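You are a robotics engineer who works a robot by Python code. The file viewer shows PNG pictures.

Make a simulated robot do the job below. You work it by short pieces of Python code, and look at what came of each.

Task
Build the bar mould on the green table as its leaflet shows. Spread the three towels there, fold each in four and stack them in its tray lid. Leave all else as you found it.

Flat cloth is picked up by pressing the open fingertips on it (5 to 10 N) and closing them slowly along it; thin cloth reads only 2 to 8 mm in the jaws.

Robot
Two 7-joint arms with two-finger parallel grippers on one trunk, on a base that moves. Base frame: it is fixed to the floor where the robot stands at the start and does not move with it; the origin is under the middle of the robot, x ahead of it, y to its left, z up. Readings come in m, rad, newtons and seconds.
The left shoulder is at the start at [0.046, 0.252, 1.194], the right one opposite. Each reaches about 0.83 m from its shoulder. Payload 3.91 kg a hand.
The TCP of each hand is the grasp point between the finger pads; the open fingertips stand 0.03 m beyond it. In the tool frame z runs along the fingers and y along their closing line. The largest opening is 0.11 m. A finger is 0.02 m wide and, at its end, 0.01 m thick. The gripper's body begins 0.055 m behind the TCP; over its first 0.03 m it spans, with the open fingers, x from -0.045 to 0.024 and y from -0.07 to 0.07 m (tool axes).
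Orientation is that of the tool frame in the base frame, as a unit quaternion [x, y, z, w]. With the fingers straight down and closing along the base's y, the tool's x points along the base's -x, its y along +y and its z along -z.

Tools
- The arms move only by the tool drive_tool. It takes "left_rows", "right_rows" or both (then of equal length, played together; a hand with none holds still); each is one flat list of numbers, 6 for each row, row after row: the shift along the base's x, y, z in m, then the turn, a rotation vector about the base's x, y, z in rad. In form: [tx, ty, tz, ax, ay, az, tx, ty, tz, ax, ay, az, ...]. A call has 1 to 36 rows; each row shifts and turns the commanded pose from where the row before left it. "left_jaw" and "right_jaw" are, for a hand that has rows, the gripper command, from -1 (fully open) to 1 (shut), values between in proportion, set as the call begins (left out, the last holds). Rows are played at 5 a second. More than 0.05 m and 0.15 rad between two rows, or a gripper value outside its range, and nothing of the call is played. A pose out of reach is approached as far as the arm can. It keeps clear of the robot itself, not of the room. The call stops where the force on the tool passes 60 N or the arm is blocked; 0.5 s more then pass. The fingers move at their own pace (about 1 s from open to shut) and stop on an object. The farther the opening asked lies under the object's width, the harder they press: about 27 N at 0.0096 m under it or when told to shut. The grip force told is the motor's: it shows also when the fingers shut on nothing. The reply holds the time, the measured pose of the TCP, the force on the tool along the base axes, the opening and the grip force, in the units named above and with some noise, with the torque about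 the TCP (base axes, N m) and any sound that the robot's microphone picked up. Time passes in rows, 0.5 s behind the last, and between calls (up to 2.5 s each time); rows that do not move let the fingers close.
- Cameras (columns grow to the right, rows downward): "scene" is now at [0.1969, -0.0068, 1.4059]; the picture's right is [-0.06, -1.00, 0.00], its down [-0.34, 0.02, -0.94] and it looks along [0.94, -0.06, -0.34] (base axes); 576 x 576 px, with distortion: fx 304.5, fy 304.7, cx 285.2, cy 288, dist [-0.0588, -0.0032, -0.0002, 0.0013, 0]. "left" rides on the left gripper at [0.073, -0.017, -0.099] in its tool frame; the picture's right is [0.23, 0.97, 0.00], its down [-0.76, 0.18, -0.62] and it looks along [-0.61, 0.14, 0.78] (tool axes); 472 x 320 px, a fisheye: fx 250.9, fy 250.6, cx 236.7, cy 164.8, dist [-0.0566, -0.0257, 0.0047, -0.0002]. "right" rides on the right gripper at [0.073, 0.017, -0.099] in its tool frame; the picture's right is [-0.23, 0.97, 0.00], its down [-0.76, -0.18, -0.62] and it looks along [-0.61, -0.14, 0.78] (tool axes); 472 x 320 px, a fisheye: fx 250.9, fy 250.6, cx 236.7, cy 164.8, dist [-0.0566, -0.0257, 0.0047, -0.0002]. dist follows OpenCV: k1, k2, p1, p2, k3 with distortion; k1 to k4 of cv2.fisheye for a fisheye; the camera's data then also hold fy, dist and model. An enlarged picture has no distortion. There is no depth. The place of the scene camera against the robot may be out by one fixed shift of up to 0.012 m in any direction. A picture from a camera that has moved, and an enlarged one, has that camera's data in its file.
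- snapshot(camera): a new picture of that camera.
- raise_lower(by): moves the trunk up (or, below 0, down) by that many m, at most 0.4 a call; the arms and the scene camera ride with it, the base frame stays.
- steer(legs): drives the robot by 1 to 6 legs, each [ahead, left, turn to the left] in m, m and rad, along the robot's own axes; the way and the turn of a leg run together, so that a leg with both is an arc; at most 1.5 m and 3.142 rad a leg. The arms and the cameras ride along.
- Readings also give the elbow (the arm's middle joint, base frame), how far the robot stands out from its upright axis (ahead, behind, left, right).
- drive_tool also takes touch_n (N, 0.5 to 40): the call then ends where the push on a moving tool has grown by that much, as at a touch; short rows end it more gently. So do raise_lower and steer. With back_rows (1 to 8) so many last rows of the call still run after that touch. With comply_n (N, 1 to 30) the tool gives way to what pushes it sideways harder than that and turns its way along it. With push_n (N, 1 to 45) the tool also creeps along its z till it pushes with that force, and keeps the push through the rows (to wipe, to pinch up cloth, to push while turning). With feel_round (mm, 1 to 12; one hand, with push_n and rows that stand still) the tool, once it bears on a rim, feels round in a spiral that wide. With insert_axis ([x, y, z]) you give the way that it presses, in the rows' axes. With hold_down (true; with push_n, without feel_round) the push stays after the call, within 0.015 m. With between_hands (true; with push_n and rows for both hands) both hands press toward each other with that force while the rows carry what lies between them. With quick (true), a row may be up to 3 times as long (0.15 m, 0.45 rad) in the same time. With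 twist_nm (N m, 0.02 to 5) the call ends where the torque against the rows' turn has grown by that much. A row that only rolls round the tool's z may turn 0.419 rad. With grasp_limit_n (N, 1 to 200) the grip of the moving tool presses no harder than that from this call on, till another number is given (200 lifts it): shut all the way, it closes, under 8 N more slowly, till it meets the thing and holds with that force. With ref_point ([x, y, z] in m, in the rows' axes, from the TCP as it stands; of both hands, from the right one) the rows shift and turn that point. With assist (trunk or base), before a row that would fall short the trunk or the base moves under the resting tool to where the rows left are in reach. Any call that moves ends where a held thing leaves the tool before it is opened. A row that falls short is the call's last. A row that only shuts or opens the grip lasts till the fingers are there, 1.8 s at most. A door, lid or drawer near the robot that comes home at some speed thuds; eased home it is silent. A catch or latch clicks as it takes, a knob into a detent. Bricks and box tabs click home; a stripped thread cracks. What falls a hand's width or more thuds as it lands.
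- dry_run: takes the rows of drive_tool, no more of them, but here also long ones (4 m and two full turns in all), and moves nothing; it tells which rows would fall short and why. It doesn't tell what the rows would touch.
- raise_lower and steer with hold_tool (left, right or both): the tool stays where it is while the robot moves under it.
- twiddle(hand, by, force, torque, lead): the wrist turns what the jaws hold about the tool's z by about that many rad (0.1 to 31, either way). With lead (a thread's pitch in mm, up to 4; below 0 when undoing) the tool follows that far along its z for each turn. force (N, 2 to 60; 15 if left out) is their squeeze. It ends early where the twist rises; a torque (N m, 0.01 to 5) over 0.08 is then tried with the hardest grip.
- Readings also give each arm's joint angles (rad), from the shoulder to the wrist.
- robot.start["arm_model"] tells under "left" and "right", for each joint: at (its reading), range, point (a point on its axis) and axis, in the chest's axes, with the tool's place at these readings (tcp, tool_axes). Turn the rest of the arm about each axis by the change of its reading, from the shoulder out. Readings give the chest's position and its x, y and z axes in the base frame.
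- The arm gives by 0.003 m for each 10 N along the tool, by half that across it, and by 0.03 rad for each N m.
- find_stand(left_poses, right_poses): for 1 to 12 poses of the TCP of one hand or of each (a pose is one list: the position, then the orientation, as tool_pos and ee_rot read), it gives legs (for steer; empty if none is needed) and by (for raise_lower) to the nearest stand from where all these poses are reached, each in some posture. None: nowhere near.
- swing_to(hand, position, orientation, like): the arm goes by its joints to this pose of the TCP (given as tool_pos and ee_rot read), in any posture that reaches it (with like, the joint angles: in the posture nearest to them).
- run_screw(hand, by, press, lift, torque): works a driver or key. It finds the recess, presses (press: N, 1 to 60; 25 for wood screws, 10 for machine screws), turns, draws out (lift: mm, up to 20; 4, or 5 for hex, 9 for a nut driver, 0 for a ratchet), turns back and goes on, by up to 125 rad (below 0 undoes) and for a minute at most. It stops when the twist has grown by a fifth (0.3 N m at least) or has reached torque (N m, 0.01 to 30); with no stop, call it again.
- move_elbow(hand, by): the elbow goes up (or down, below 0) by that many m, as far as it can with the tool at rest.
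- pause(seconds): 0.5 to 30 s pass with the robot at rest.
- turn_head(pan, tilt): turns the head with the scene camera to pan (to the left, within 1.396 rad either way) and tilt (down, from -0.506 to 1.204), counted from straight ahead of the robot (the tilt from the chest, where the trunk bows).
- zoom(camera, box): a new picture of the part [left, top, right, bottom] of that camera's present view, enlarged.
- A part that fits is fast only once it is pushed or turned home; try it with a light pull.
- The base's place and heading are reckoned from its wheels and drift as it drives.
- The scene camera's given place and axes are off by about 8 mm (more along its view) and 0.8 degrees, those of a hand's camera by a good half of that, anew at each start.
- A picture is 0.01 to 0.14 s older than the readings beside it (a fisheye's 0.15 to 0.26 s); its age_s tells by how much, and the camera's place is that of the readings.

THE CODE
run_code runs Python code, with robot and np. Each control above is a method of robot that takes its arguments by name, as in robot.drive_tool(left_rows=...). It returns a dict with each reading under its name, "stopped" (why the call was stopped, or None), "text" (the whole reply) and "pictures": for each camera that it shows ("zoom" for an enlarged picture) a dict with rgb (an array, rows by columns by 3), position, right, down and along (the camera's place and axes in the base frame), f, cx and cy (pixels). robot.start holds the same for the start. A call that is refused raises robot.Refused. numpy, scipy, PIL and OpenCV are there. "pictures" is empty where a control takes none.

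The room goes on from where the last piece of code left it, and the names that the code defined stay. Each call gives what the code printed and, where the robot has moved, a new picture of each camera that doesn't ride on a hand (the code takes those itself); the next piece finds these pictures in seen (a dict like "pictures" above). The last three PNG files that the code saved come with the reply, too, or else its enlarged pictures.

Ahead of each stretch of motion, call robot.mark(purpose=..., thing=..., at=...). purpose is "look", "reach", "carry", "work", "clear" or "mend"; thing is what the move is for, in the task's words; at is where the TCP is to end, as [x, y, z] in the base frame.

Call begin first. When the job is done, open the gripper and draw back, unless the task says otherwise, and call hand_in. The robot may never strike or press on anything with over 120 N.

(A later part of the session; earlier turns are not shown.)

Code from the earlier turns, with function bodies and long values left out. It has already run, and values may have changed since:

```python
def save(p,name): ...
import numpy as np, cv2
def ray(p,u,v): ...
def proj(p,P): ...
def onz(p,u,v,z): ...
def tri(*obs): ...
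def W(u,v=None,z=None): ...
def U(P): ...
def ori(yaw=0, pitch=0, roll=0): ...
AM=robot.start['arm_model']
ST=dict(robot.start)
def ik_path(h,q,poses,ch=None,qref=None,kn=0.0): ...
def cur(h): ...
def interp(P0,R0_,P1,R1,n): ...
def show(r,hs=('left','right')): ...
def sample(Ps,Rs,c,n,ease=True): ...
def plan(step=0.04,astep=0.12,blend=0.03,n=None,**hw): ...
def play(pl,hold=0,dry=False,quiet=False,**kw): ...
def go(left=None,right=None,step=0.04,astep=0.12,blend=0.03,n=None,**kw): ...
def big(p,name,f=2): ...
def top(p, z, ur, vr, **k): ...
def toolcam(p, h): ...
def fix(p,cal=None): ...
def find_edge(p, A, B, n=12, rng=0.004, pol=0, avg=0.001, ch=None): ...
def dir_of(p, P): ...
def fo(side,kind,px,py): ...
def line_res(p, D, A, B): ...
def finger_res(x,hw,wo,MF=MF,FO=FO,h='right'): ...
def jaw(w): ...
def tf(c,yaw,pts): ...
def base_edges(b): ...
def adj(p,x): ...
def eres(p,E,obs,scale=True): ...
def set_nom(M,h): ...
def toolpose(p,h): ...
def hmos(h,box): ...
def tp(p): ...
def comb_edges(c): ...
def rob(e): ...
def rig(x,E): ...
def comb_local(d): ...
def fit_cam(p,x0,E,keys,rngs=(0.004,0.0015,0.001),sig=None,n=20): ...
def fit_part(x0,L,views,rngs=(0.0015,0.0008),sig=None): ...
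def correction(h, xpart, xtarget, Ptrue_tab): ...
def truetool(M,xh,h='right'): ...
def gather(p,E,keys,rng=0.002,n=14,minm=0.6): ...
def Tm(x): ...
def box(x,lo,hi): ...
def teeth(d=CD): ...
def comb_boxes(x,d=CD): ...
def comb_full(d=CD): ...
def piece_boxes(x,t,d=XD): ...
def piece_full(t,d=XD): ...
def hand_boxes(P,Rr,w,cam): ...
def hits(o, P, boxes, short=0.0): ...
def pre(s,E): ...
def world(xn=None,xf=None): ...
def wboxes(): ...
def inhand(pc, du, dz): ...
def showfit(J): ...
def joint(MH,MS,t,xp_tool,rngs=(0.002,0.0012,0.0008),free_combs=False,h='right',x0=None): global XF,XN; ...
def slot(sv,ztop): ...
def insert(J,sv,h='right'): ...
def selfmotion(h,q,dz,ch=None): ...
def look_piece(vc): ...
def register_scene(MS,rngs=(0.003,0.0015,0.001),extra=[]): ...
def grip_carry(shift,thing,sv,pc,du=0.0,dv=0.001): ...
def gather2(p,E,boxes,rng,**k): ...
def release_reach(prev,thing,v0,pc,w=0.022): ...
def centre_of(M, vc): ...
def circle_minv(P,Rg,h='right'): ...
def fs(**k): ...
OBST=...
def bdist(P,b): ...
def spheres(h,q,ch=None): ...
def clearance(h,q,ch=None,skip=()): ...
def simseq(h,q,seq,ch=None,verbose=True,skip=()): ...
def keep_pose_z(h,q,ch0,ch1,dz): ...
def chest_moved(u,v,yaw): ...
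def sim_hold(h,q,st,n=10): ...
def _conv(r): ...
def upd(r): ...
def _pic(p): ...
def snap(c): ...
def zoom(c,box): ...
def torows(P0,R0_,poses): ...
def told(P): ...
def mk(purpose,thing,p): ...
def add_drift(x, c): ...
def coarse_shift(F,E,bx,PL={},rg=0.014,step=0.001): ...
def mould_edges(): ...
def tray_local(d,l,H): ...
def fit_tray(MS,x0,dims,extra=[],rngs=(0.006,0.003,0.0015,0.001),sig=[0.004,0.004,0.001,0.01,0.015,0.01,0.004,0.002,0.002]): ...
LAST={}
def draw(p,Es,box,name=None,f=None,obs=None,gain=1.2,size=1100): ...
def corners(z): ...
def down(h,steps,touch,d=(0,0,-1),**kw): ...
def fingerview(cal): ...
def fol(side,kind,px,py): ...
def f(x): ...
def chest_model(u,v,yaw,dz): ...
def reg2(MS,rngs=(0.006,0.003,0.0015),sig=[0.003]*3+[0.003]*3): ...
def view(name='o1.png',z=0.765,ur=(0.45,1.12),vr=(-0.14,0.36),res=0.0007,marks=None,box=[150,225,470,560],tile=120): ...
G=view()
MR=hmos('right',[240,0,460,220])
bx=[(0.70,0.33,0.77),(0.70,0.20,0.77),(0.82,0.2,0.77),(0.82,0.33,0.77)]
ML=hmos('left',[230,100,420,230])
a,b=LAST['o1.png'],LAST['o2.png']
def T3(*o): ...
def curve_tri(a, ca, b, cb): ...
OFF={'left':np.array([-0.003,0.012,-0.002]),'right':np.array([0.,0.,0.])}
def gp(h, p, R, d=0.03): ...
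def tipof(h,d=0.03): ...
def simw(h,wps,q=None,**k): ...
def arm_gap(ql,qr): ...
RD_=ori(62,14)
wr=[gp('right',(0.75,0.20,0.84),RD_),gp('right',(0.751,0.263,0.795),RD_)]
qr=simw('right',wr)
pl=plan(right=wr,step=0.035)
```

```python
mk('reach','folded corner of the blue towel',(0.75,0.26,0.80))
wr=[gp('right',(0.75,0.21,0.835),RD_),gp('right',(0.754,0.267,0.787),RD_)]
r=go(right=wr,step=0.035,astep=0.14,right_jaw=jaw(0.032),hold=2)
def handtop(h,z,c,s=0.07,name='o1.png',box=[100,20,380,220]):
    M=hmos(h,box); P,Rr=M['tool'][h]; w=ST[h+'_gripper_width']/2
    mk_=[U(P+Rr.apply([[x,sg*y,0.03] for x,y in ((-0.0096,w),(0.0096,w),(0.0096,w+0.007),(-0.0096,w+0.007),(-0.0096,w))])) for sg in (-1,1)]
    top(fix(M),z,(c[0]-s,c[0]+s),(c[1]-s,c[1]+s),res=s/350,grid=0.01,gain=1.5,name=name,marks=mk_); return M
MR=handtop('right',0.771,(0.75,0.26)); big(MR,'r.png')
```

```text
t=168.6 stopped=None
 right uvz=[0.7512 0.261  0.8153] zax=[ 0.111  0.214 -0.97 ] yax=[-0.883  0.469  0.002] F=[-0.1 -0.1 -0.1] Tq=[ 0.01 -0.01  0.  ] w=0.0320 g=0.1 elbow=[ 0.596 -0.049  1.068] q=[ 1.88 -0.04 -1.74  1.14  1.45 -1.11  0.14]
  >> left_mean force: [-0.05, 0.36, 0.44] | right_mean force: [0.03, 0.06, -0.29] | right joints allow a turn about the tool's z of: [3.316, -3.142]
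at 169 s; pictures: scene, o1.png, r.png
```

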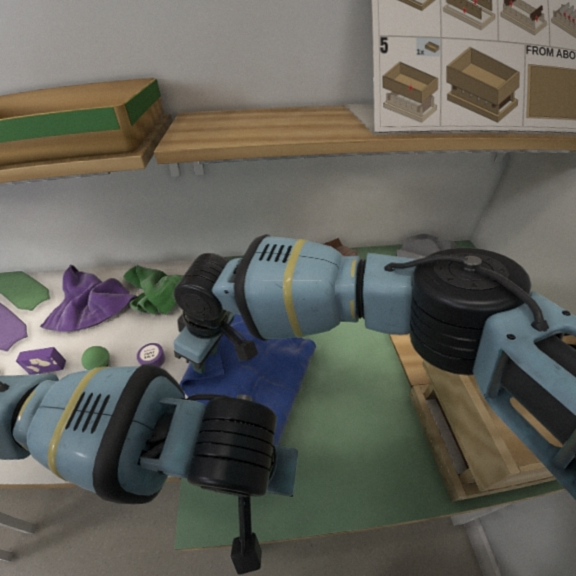

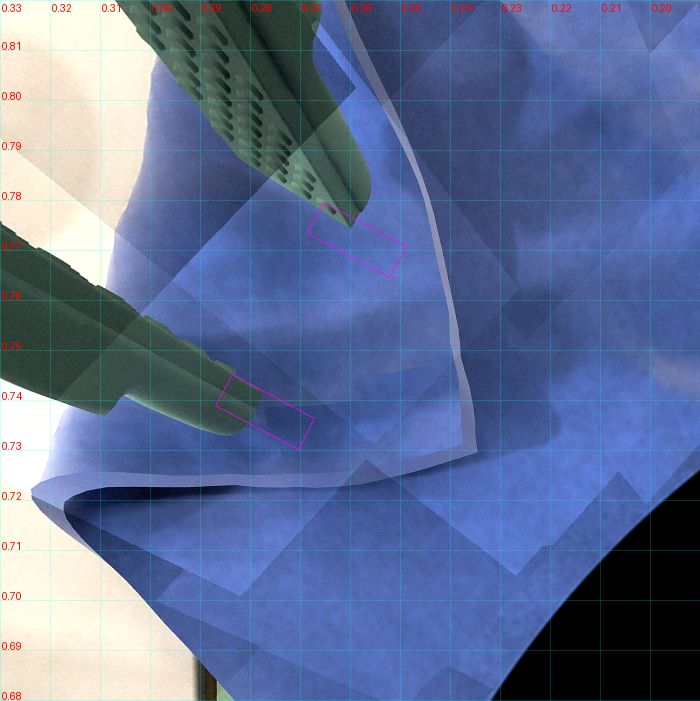

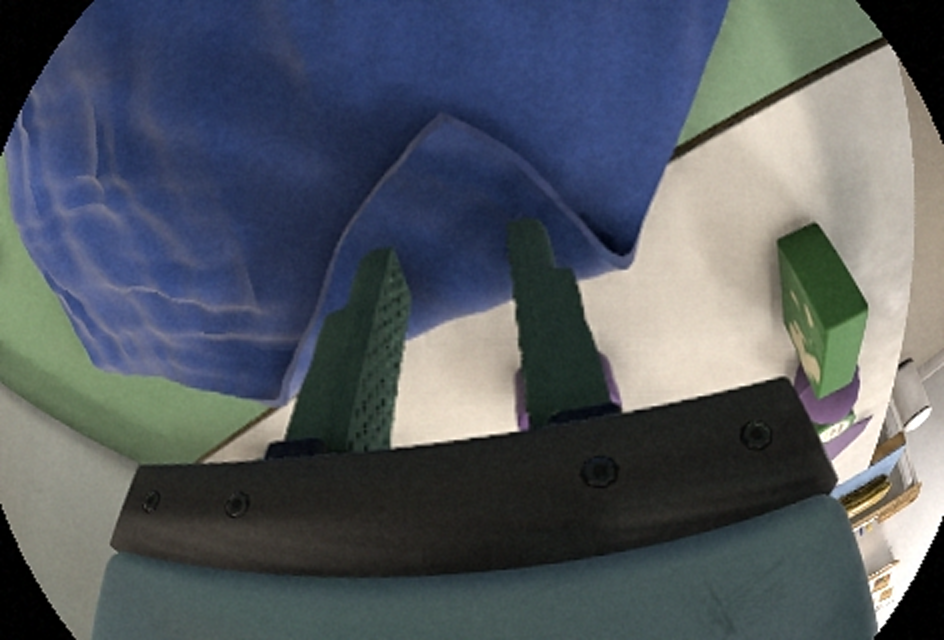

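```python
P,Rr=cur('right')
r=go(right=[(P+W(-0.004,-0.004,-0.007),Rr)],n=2,quiet=True)
r=down('right',[0.0015]*10,2.0); print('tip',tipof('right'))
```

```text
t=171.3 stopped=stopped in row 7 (right hand): the force on the tool changed by as much as was asked; the commanded pose now lies on the row's line, as far along as the tool got
 right uvz=[0.7468 0.2569 0.801 ] zax=[ 0.11   0.216 -0.97 ] yax=[-0.884  0.467  0.004] F=[-0.1 -0.1  1.8] Tq=[ 0.01 -0.05 -0.01] w=0.0320 g=0.0 elbow=[ 0.595 -0.054  1.06 ] q=[ 1.86 -0.03 -1.75  1.16  1.42 -1.09  0.15]
  >> right joints allow a turn about the tool's z of: [3.316, -3.142] | stopped in row 7 (right hand): the force on the tool changed by as much as was asked; the commanded pose now lies on the row's line, as far along as the tool got
tip [0.7501 0.2633 0.7719]
at 171 s; pictures: scene
```

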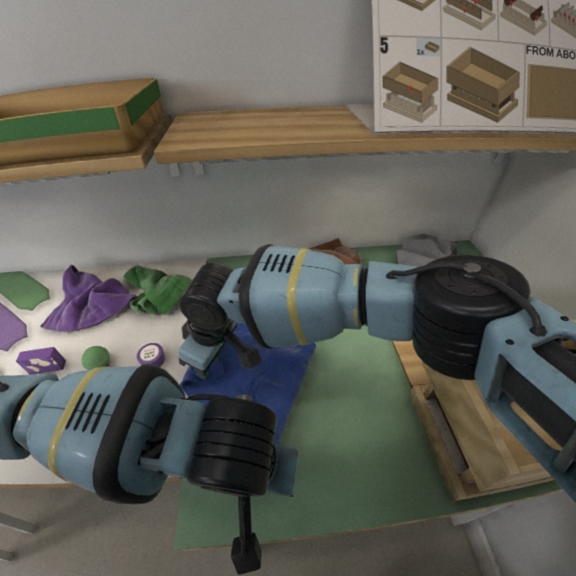

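```python
def still(h,n=1,**kw):
    r=upd(robot.drive_tool(**{h+'_rows':[0.]*(6*n)},**kw)); show(r,[h]); return r
r=still('right',3,right_jaw=1)
MR=hmos('right',[130,20,330,220]); save(zoom('right',[160,30,320,190]),'z1.png')
```

```text
t=173.0 stopped=None
 right uvz=[0.7464 0.2568 0.8015] zax=[ 0.112  0.215 -0.97 ] yax=[-0.884  0.468  0.001] F=[-0.3  0.1  2.8] Tq=[-0.01  0.01  0.  ] w=0.0074 g=16.4 elbow=[ 0.595 -0.054  1.06 ] q=[ 1.86 -0.03 -1.75  1.16  1.42 -1.1   0.15]
  >> left_mean force: [0.03, 0.41, 0.39] | right_mean force: [-0.08, -0.03, 2.09] | right joints allow a turn about the tool's z of: [3.316, -3.142]
at 173 s; pictures: scene, z1.png
```

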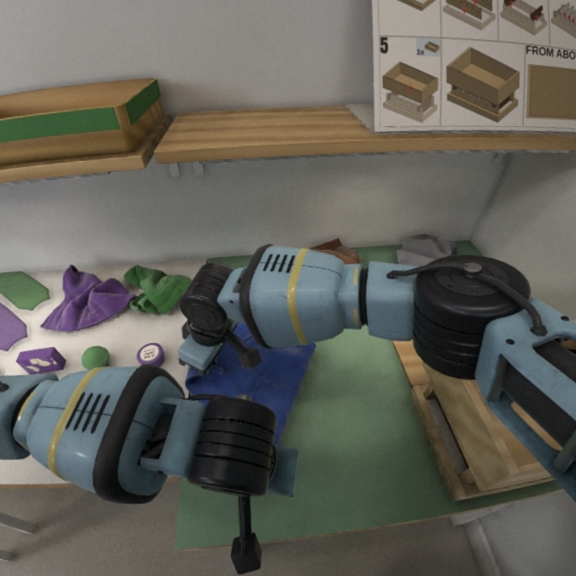

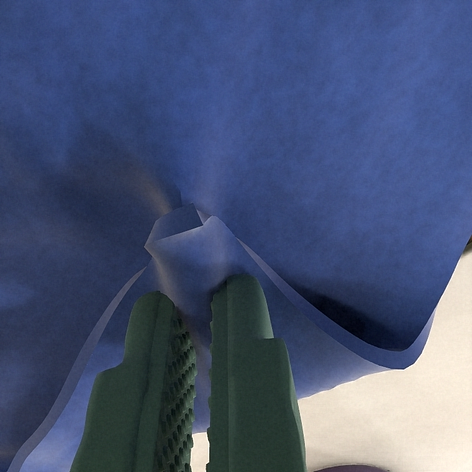

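```python
mk('work','blue towel (spread it)',(0.75,0.25,0.84))
P,Rr=cur('right')
r=go(right=[(P+W(0,-0.005,0.04),Rr)],step=0.012,hold=1)
MR=hmos('right',[130,20,330,220]); big(MR,'r.png')
save(zoom('scene',[160,300,280,420]),'z1.png')
```

```text
t=174.3 stopped=None
 right uvz=[0.7466 0.2519 0.841 ] zax=[ 0.111  0.214 -0.971] yax=[-0.884  0.468  0.002] F=[-0.5  0.2 -0.6] Tq=[-0.04 -0.02 -0.02] w=0.0074 g=15.8 elbow=[ 0.6   -0.066  1.08 ] q=[ 1.91  0.01 -1.7   1.23  1.44 -1.16  0.17]
  >> right joints allow a turn about the tool's z of: [2.793, -3.142]
at 174 s; pictures: scene, r.png, z1.png
```

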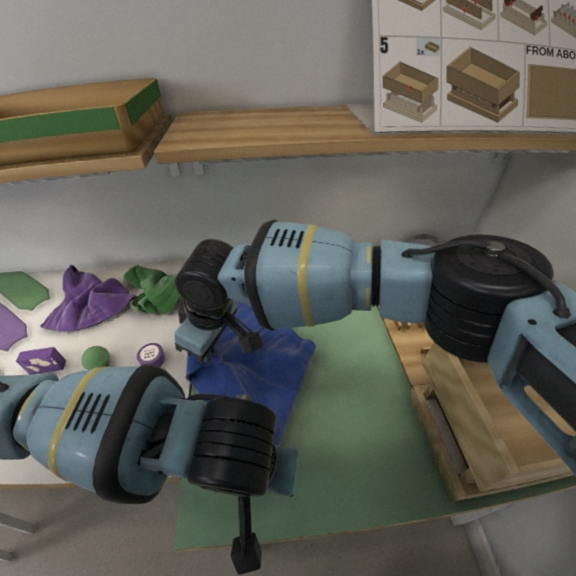

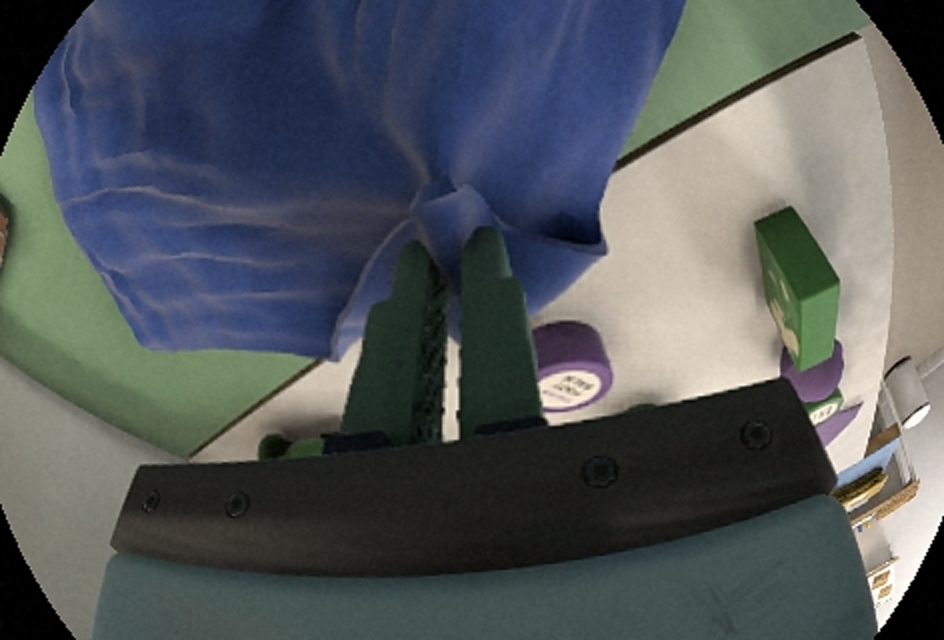

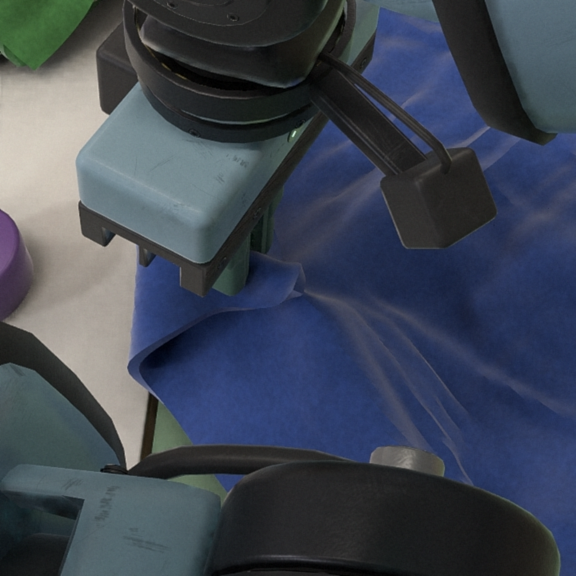

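```python
Pl,Rl=cur('left'); Pr,Rr=cur('right')
wl=[(Pl+W(0.02,0.02,0.17),ori(-15,15))]; wr=[(Pr+W(0.0,0.015,0.14),Rr)]
ql=simw('left',wl); qr=simw('right',wr); print(arm_gap(ql,qr))
mk('work','blue towel (spread it)',U(wr[0][0]))
r=go(left=wl,right=wr,step=0.02,hold=2)
G=view()
MR=hmos('right',[20,0,330,220]); big(MR,'r.png'); ML=hmos('left',[20,0,330,220]); big(ML,'l.png')
```

```text
w0        [ 1.91  0.34 -1.33  2.27  1.33 -1.82  1.59] elb [0.59 0.49 1.09] err 0.000 marg 0.19 (0.081, 'body', 'table2')
w0        [ 2.12 -0.02 -1.56  1.23  1.6  -1.36  0.18] elb [ 0.6  -0.06  1.15] err 0.000 marg 0.38 (0.072, 'body', 'shelf')
(0.029, 'body', 'fore')
t=176.8 stopped=None
 left uvz=[0.5661 0.191  0.98  ] zax=[ 0.246 -0.068 -0.967] yax=[ 0.263  0.965 -0.001] F=[-0.2  0.4  0.2] Tq=[-0.05 -0.04 -0.08] w=0.0048 g=26.7 elbow=[0.591 0.501 1.125] q=[ 2.02  0.36 -1.43  2.27  1.38 -1.7   1.61]
 right uvz=[0.7467 0.2671 0.9809] zax=[ 0.112  0.213 -0.971] yax=[-0.884  0.468  0.   ] F=[-0.1 -0.1 -0.4] Tq=[ 0.02  0.01 -0.01] w=0.0074 g=16.3 elbow=[ 0.601 -0.056  1.153] q=[ 2.12 -0.02 -1.56  1.23  1.59 -1.36  0.18]
  >> left_mean force: [-0.34, 0.37, 0.28] | right_mean force: [-0.33, -0.05, -0.44] | left joints allow a turn about the tool's z of: [4.538, -1.396] | right joints allow a turn about the tool's z of: [2.793, -3.142]
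at 177 s; pictures: scene, o1.png, r.png, l.png
```

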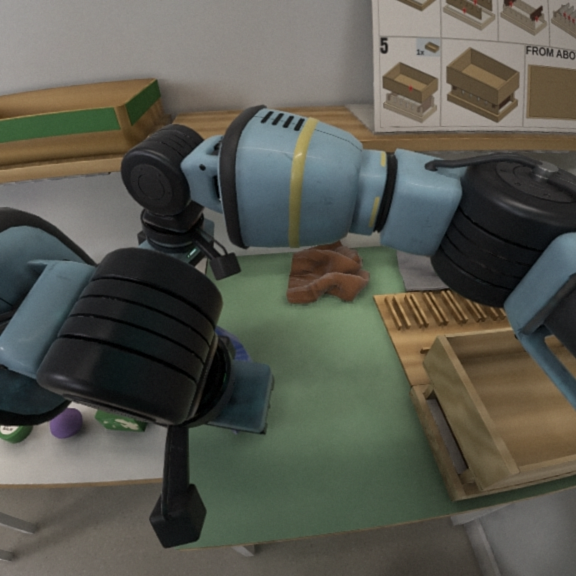

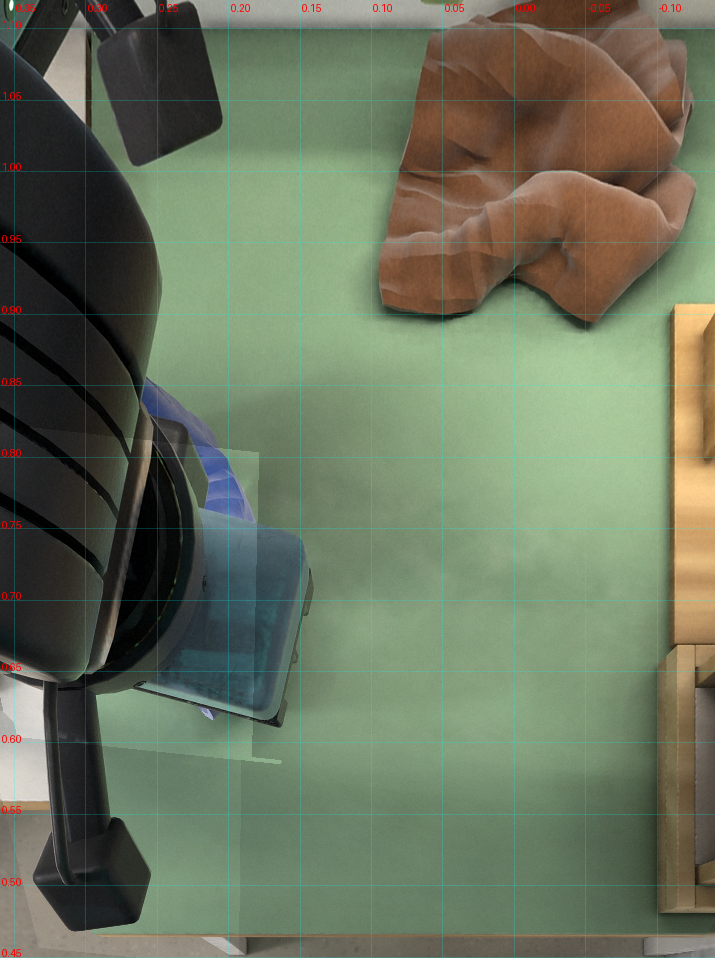

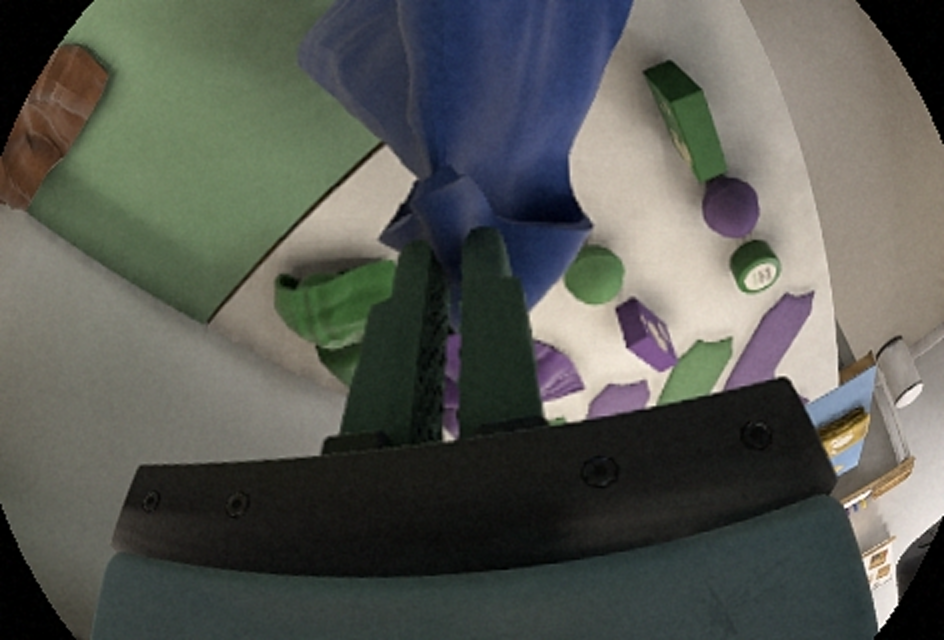

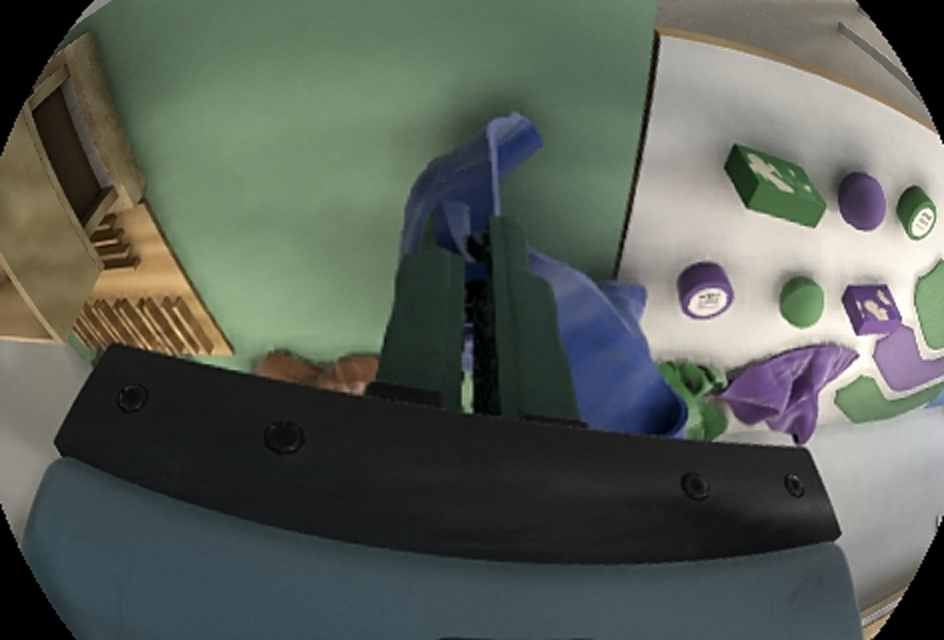

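```python
def two_sim(pl,verbose=True):
    q={h:np.array(ST[h+'_joint angles'],float) for h in pl}; n=len(pl['left']); rng=np.array(AM['left']['range']); worst={'gap':(9,), 'left':(9,), 'right':(9,)}; err=0; marg=9
    prev={h:cur(h) for h in pl}
    for i in range(n):
        for h in pl:
            o=ik_path(h,q[h],interp(*prev[h],*pl[h][i],2))[-1]; prev[h]=pl[h][i]; q[h]=o[0]; err=max(err,o[2]); worst[h]=min(worst[h],clearance(h,q[h],skip=('table2',))+(i,)); marg=min(marg,np.min(np.minimum(q[h]-rng[:,0],rng[:,1]-q[h])))
        worst['gap']=min(worst['gap'],arm_gap(q['left'],q['right'])+(i,))
    print(n,'rows',worst,'err %.3f marg %.2f'%(err,marg),q['left'].round(2),q['right'].round(2)); return q
def pairpath(keys,n_per=None,step=0.03):
    # keys: list of (left tip, left R, right tip, right R); both hands timed together
    out={'left':[],'right':[]}; pv={h:cur(h) for h in out}; dense={h:[pv[h]] for h in out}; cost=[0]
    for k in keys:
        tg={'left':gp('left',k[0],k[1]),'right':gp('right',k[2],k[3])}
        c=max(max(np.linalg.norm(tg[h][0]-pv[h][0])/step,(tg[h][1]*pv[h][1].inv()).magnitude()/0.12) for h in out); m=max(2,int(c*12))
        for h in out: dense[h]+=interp(*pv[h],*tg[h],m)
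        cost+=list(cost[-1]+c*np.arange(1,m+1)/m); pv=tg
    cost=np.array(cost); n=int(np.ceil(cost[-1]+1.15))
    for h in out:
        Ps=np.array([d[0] for d in dense[h]]); Q=Ps.copy()
        for i in range(len(Ps)): w=min(6,i,len(Ps)-1-i); Q[i]=Ps[i-w:i+w+1].mean(0)
        out[h]=sample(Q,[d[1] for d in dense[h]],cost,n)
    return out
print(tipof('left'),tipof('right'))
keys=[]
for f in np.linspace(0,1,6)[1:]:
    m=np.array([0.66,0.237])*(1-f)+np.array([0.765,0.15])*f; a=np.radians(22-99*f); d=0.1*np.array([np.cos(a),np.sin(a)]); z=0.95+0.10*min(1,f*2)
    keys.append(((*(m-d),z),ori(-15-40*f,15+10*f),(*(m+d),z-0.005*f),ori(62-50*f,14+14*f)))
keys+=[((0.70,0.247,1.0),ori(-55,20),(0.745,0.052,0.98),ori(12,25)),((0.545,0.245,0.81),ori(-45,5),(0.59,0.05,0.80),ori(12,5))]
pl=pairpath(keys); two_sim(pl); play(pl,dry=True);
```

```text
[0.5704 0.201  0.949 ] [0.7501 0.2735 0.9518]
22 rows {'gap': (0.037, 'body', 'fore', 0), 'left': (0.099, 'body', 'shelf', 10), 'right': (0.043, 'body', 'shelf', 4)} err 0.000 marg 0.23 [ 1.7   0.53 -1.58  2.27  1.15 -1.57  0.94] [ 1.93  0.59 -1.82  2.18  1.22 -1.36  1.44]
dry: every row is in reach
at 177 s; pictures: scene
```

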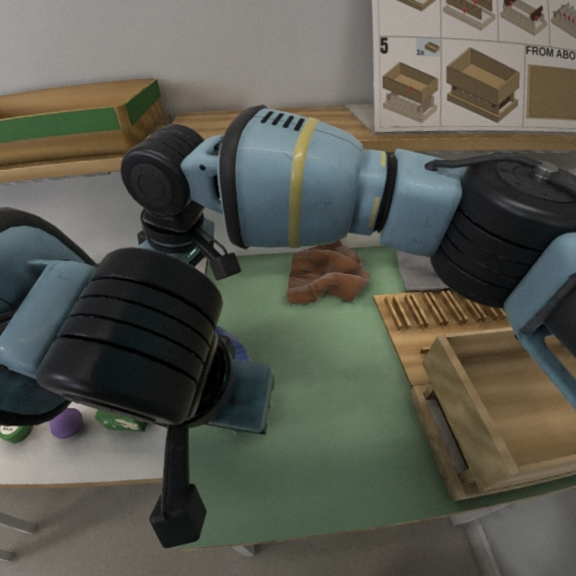

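```python
pl=pairpath(keys[:5]); mk('work','blue towel (spread it)',U(pl['right'][-1][0]))
r=play(pl,hold=2)
G=view(box=[130,150,430,480]); save(zoom('scene',[150,170,410,430]),'z1.png')
```

```text
t=179.9 stopped=None
 left uvz=[0.7381 0.2449 1.079 ] zax=[ 0.247 -0.349 -0.904] yax=[0.817 0.577 0.001] F=[-0.3  0.4  0.6] Tq=[-0.04 -0.02  0.06] w=0.0048 g=26.7 elbow=[0.565 0.568 1.135] q=[ 2.03  0.57 -1.18  1.78  1.53 -1.52  0.24]
 right uvz=[0.7738 0.0496 1.0715] zax=[ 0.466  0.096 -0.88 ] yax=[-0.202  0.979 -0.001] F=[-0.1  0.1 -0.2] Tq=[ 0.   -0.01  0.07] w=0.0070 g=15.8 elbow=[ 0.557 -0.247  1.205] q=[ 2.31  0.57 -1.57  1.79  1.39 -1.4   1.05]
  >> left_mean force: [0.18, 0.28, 0.5] | right_mean force: [-0.27, 0.16, -0.23] | left joints allow a turn about the tool's z of: [3.142, -2.793] | right joints allow a turn about the tool's z of: [1.92, -4.014]
at 182 s; pictures: scene, o1.png, z1.png
```

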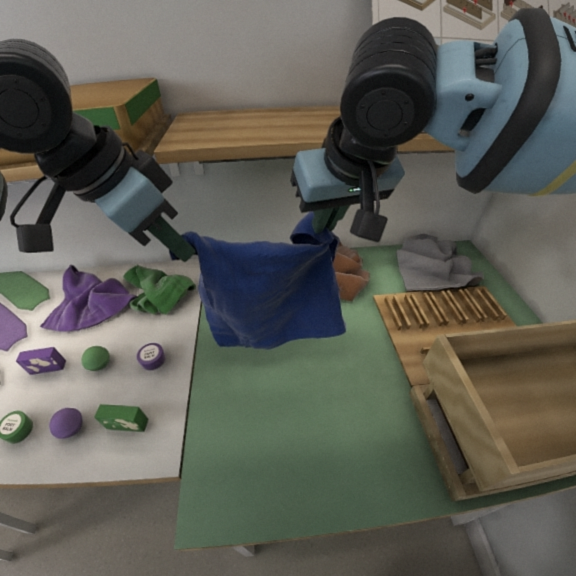

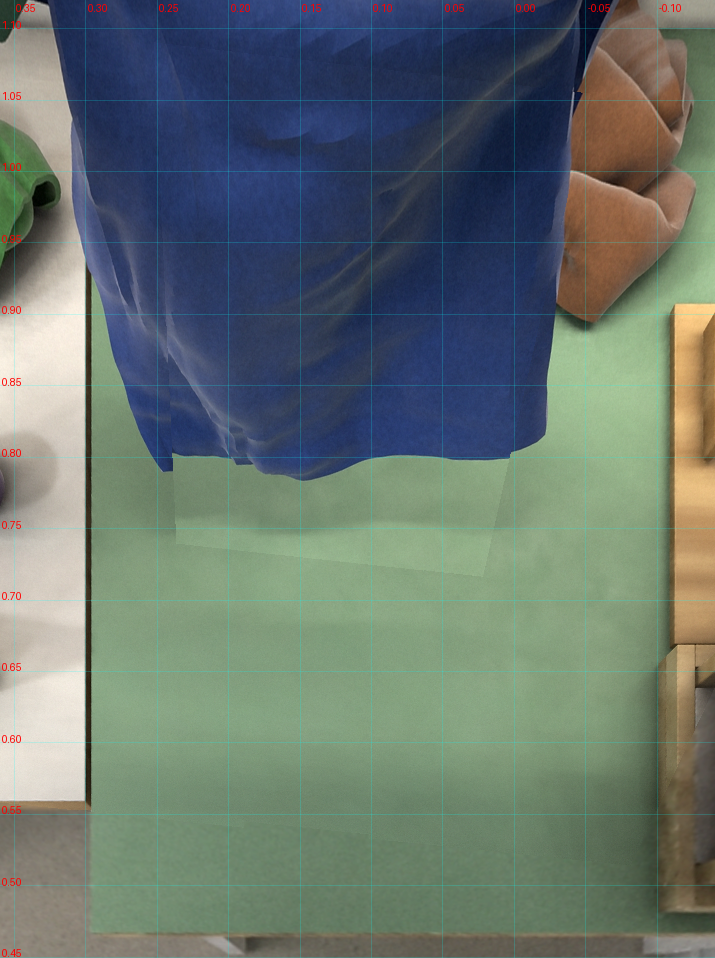

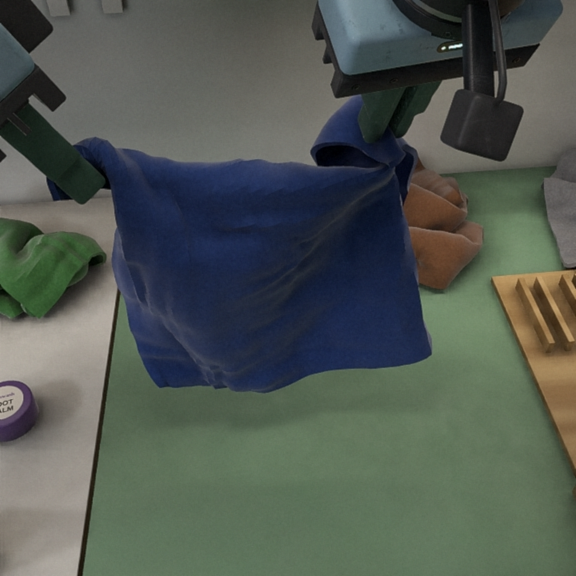

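```python
print(tipof('left'),tipof('right'))
keys=[((0.765,0.25,1.025),ori(-55,25),(0.805,0.055,1.01),ori(12,28)),((0.545,0.25,0.81),ori(-45,5),(0.585,0.055,0.80),ori(12,5))]
pl=pairpath(keys,step=0.025); two_sim(pl); mk('work','blue towel (spread it)',U(pl['right'][-1][0]))
r=play(pl,hold=1)
G=view()
MR=hmos('right',[20,0,460,220]); big(MR,'r.png')
```

```text
[0.7426 0.2464 1.0499] [0.7877 0.0525 1.0451]
15 rows {'gap': (0.051, 'body', 'body', 14), 'left': (0.07, 'body', 'shelf', 1), 'right': (0.058, 'fore', 'mould', 14)} err 0.000 marg 0.24 [ 1.68  0.55 -1.56  2.28  1.15 -1.58  0.92] [ 1.94  0.58 -1.83  2.19  1.22 -1.36  1.47]
t=185.4 stopped=None
 left uvz=[0.5449 0.2396 0.8419] zax=[ 0.059 -0.064 -0.996] yax=[ 0.707  0.707 -0.004] F=[-0.3  0.2  0.3] Tq=[-0.06 -0.04 -0.07] w=0.0048 g=26.7 elbow=[0.551 0.559 1.025] q=[ 1.7   0.55 -1.57  2.28  1.15 -1.57  0.93]
 right uvz=[0.5821 0.0545 0.8292] zax=[ 0.08   0.019 -0.997] yax=[-0.213  0.977  0.002] F=[-0.3  0.1  0.3] Tq=[-0.01 -0.07  0.03] w=0.0070 g=15.4 elbow=[ 0.563 -0.25   1.088] q=[ 1.94  0.58 -1.83  2.19  1.22 -1.36  1.46]
  >> left joints allow a turn about the tool's z of: [4.189, -2.269] | right joints allow a turn about the tool's z of: [1.92, -4.538]
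at 186 s; pictures: scene, o1.png, r.png
```

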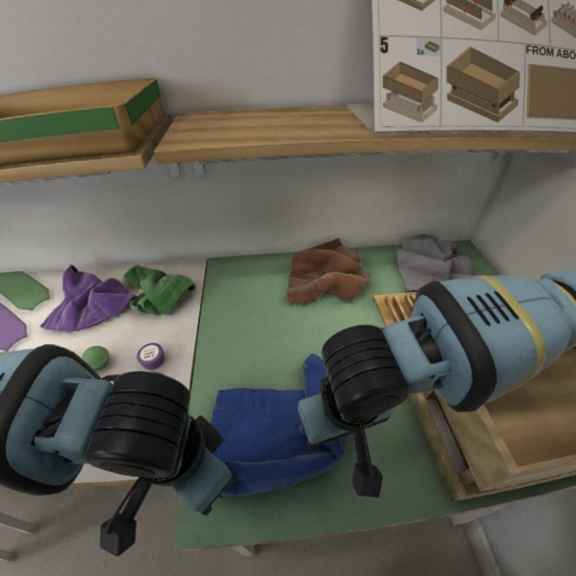

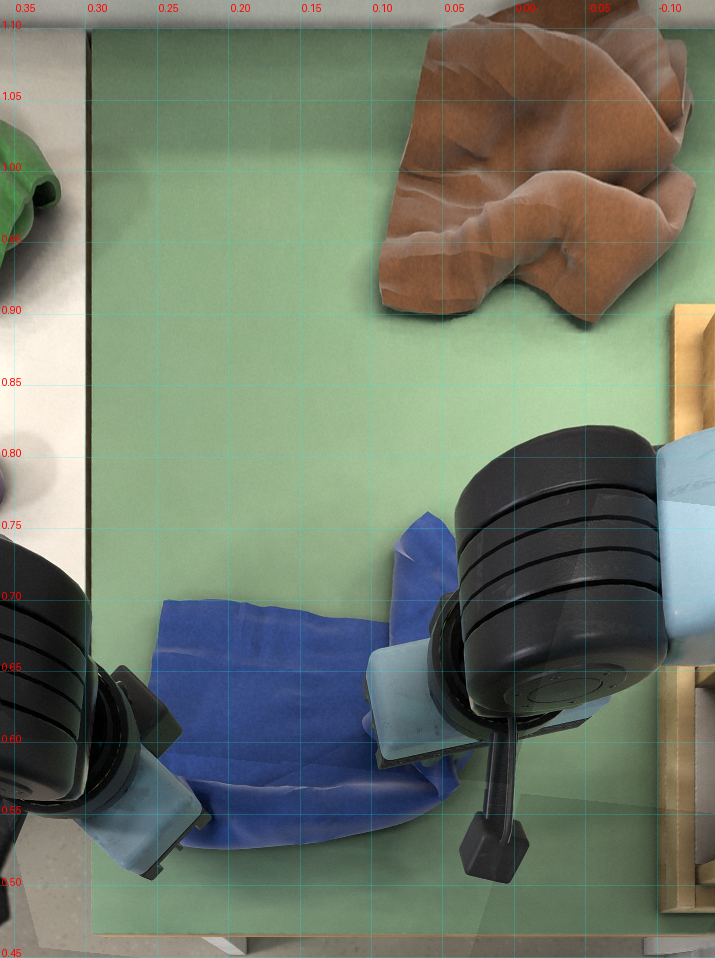

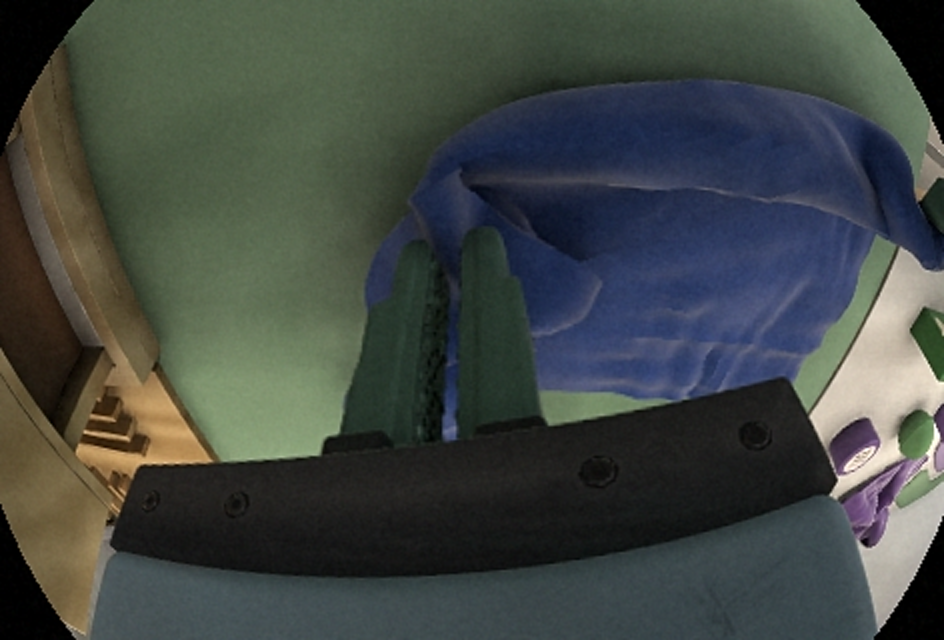

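```python
import inspect
p=view()
s=snap('scene'); save(s,'s.png')
```

```text
at 186 s; pictures: o1.png, s.png
```

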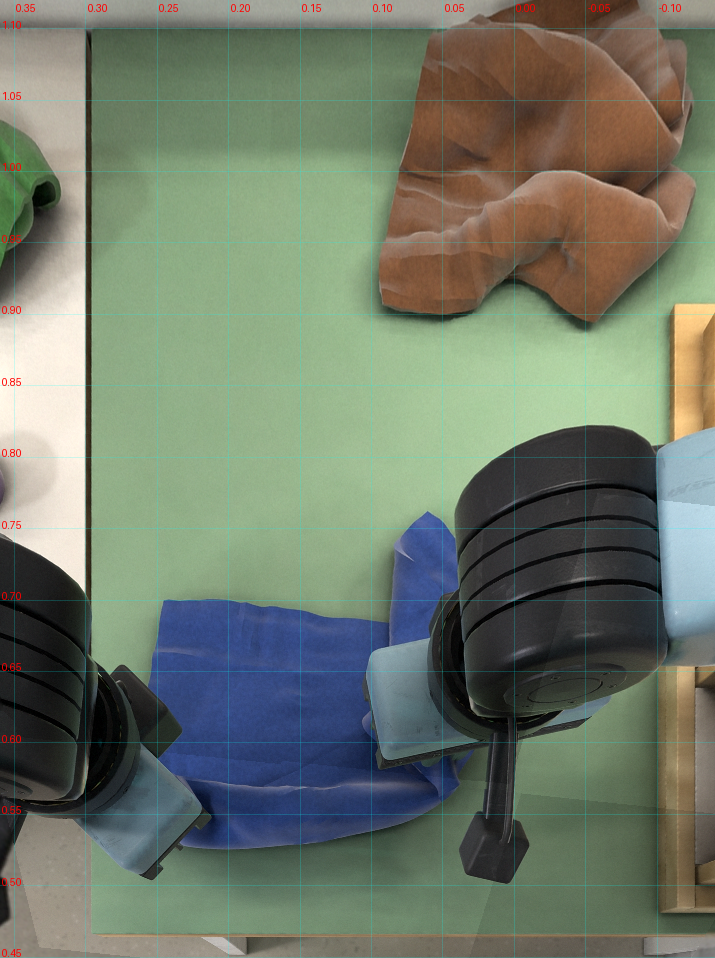

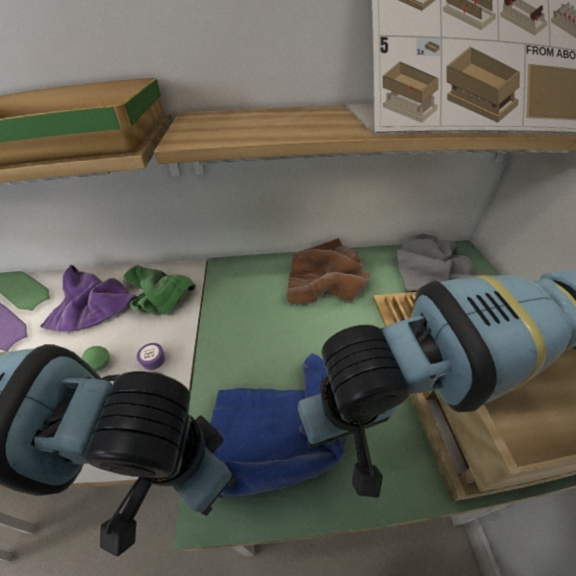

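```python
l=snap('left'); r=snap('right')
from PIL import Image
Image.fromarray(l['rgb']).resize((944,640),Image.LANCZOS).save('l.png')
Image.fromarray(r['rgb']).resize((944,640),Image.LANCZOS).save('r.png')
z=zoom('scene',[190,340,370,520]); save(z,'z.png')
```

```text
at 186 s; pictures: l.png, r.png, z.png
```

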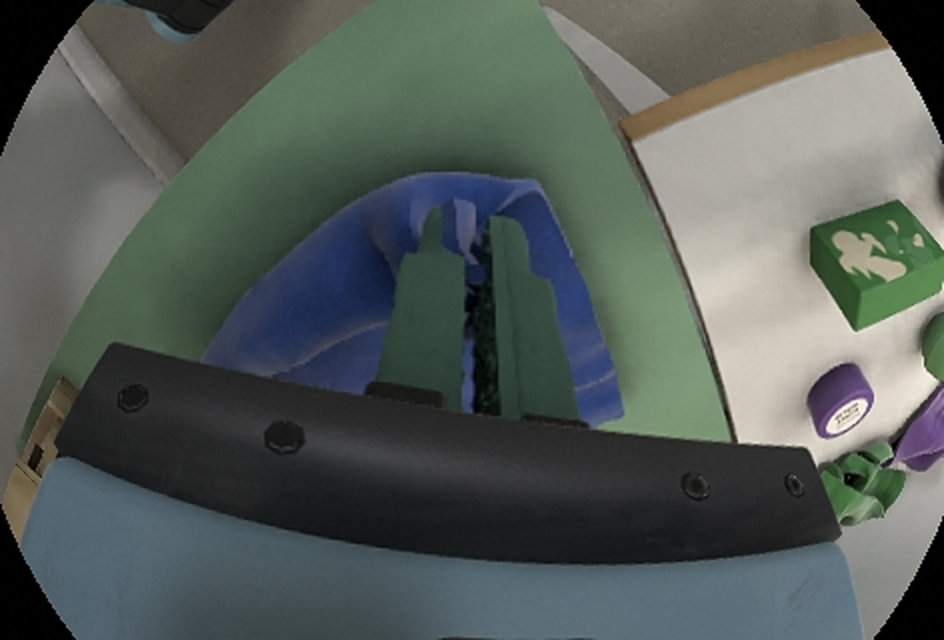

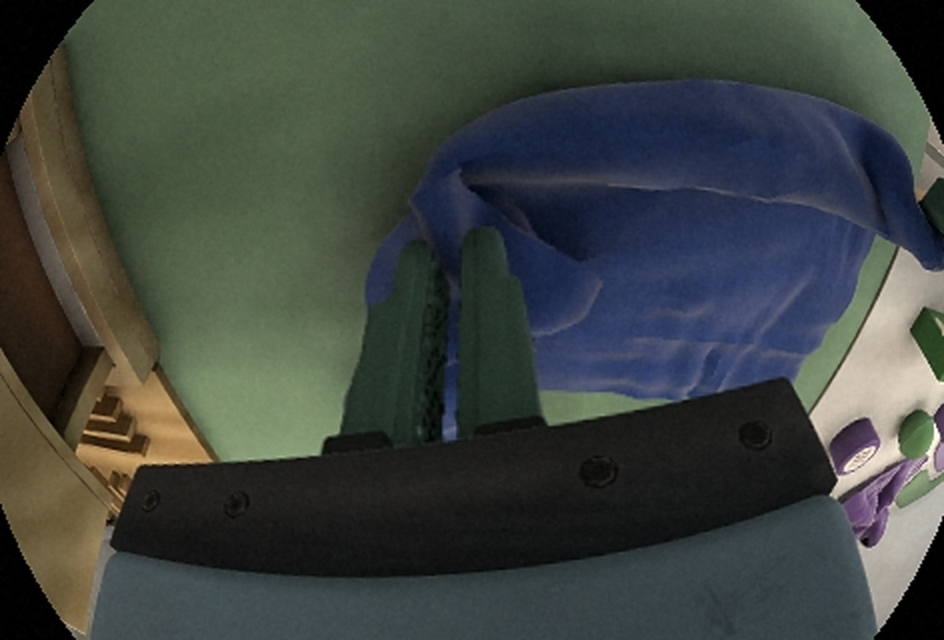

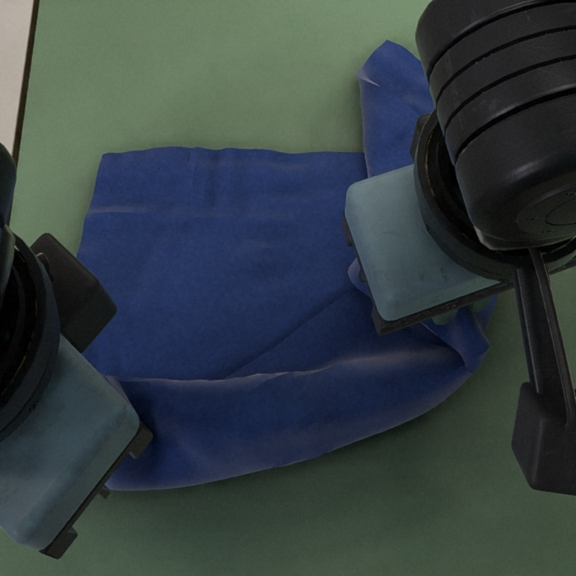

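```python
print(tipof('left'),tipof('right'),OFF)
print(OBST)
keys=[((0.56,0.245,0.85),ori(-35,5),(0.60,0.05,0.845),ori(10,7)),((0.678,0.223,0.83),ori(40,8),(0.73,0.055,0.83),ori(0,15))]
pl=pairpath(keys); q=two_sim(pl)
print(np.array(AM['left']['range']))
```

```text
[0.5436 0.2497 0.81  ] [0.5845 0.055  0.7993] {'left': array([-0.003,  0.012, -0.002]), 'right': array([0., 0., 0.])}
{'wallR': ((-1, -0.8, 0), (2, -0.487, 2.5)), 'wallB': ((1.115, -1, 0), (1.5, 2, 2.5)), 'table': ((0.465, -0.487, 0.72), (1.115, 0.3, 0.757)), 'table2': ((0.555, 0.3, 0.72), (1.115, 1.2, 0.83)), 'shelf': ((0.885, -0.487, 1.095), (1.115, 1.2, 1.13)), 'leaflet': ((0.9, -0.487, 1.13), (1.115, -0.03, 1.42)), 'bins': ((0.9, 0.3, 1.13), (1.115, 1.2, 1.21)), 'mould': ((0.476, -0.413, 0.755), (0.667, -0.104, 0.923)), 'rack': ((0.668, -0.41, 0.755), (0.915, -0.11, 0.782))}
14 rows {'gap': (0.001, 'body', 'body', 12), 'left': (0.144, 'body', 'table', 0), 'right': (0.07, 'fore', 'mould', 0)} err 0.000 marg 0.24 [ 1.7   0.32 -1.39  1.77  1.13 -1.76  2.08] [ 2.    0.51 -1.76  1.83  1.2  -1.32  1.4 ]
[[-1.1519  2.9671]
 [-0.4014  2.5656]
 [-2.5656  2.5656]
 [ 0.0349  2.5133]
 [-2.8623  2.8623]
 [-2.0071  2.0071]
 [-3.002   3.002 ]]
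at 186 s; pictures: none, as the robot has not moved
```

```python
mk('reach','blue towel, far corners',(0.678,0.223,0.86))
keys=[((0.548,0.248,0.825),ori(-43,5),(0.586,0.054,0.815),ori(12,5)),((0.575,0.245,0.85),ori(-30,5),(0.61,0.05,0.845),ori(10,7)),((0.675,0.228,0.83),ori(35,8),(0.725,0.045,0.83),ori(-5,15))]
pl=pairpath(keys)
pl={h:[cur(h)]*2+pl[h] for h in pl}
q=two_sim(pl)
r=play(pl,hold=2,left_jaw=jaw(0.06),right_jaw=jaw(0.06))
M=view()
handtop('left',0.765,(0.66,0.21),s=0.09,name='o2.png'); handtop('right',0.765,(0.71,0.05),s=0.09,name='o3.png')
```

```text
16 rows {'gap': (0.013, 'body', 'body', 12), 'left': (0.129, 'body', 'table', 0), 'right': (0.058, 'fore', 'mould', 0)} err 0.000 marg 0.24 [ 1.7   0.34 -1.4   1.8   1.13 -1.75  2.  ] [ 2.    0.53 -1.77  1.86  1.19 -1.34  1.49]
t=189.9 stopped=None
 left uvz=[0.675  0.2146 0.862 ] zax=[ 0.11   0.084 -0.99 ] yax=[-0.577  0.817  0.005] F=[-0.1  0.2  0.1] Tq=[-0.04 -0.    0.  ] w=0.0602 g=0.0 elbow=[0.575 0.496 1.021] q=[ 1.69  0.34 -1.39  1.8   1.13 -1.76  2.  ]
 right uvz=[0.7174 0.0449 0.8595] zax=[ 0.26  -0.022 -0.965] yax=[0.09  0.996 0.002] F=[-0.1  0.1  0. ] Tq=[-0.01 -0.03  0.01] w=0.0598 g=0.1 elbow=[ 0.571 -0.237  1.109] q=[ 2.    0.53 -1.77  1.86  1.2  -1.34  1.49]
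  >> left_mean force: [0.07, 0.23, -0.11] | right_mean force: [-0.25, 0.04, -0.03] | left joints allow a turn about the tool's z of: [5.061, -1.047] | right joints allow a turn about the tool's z of: [1.571, -4.538]
at 190 s; pictures: scene, o1.png, o2.png, o3.png
```

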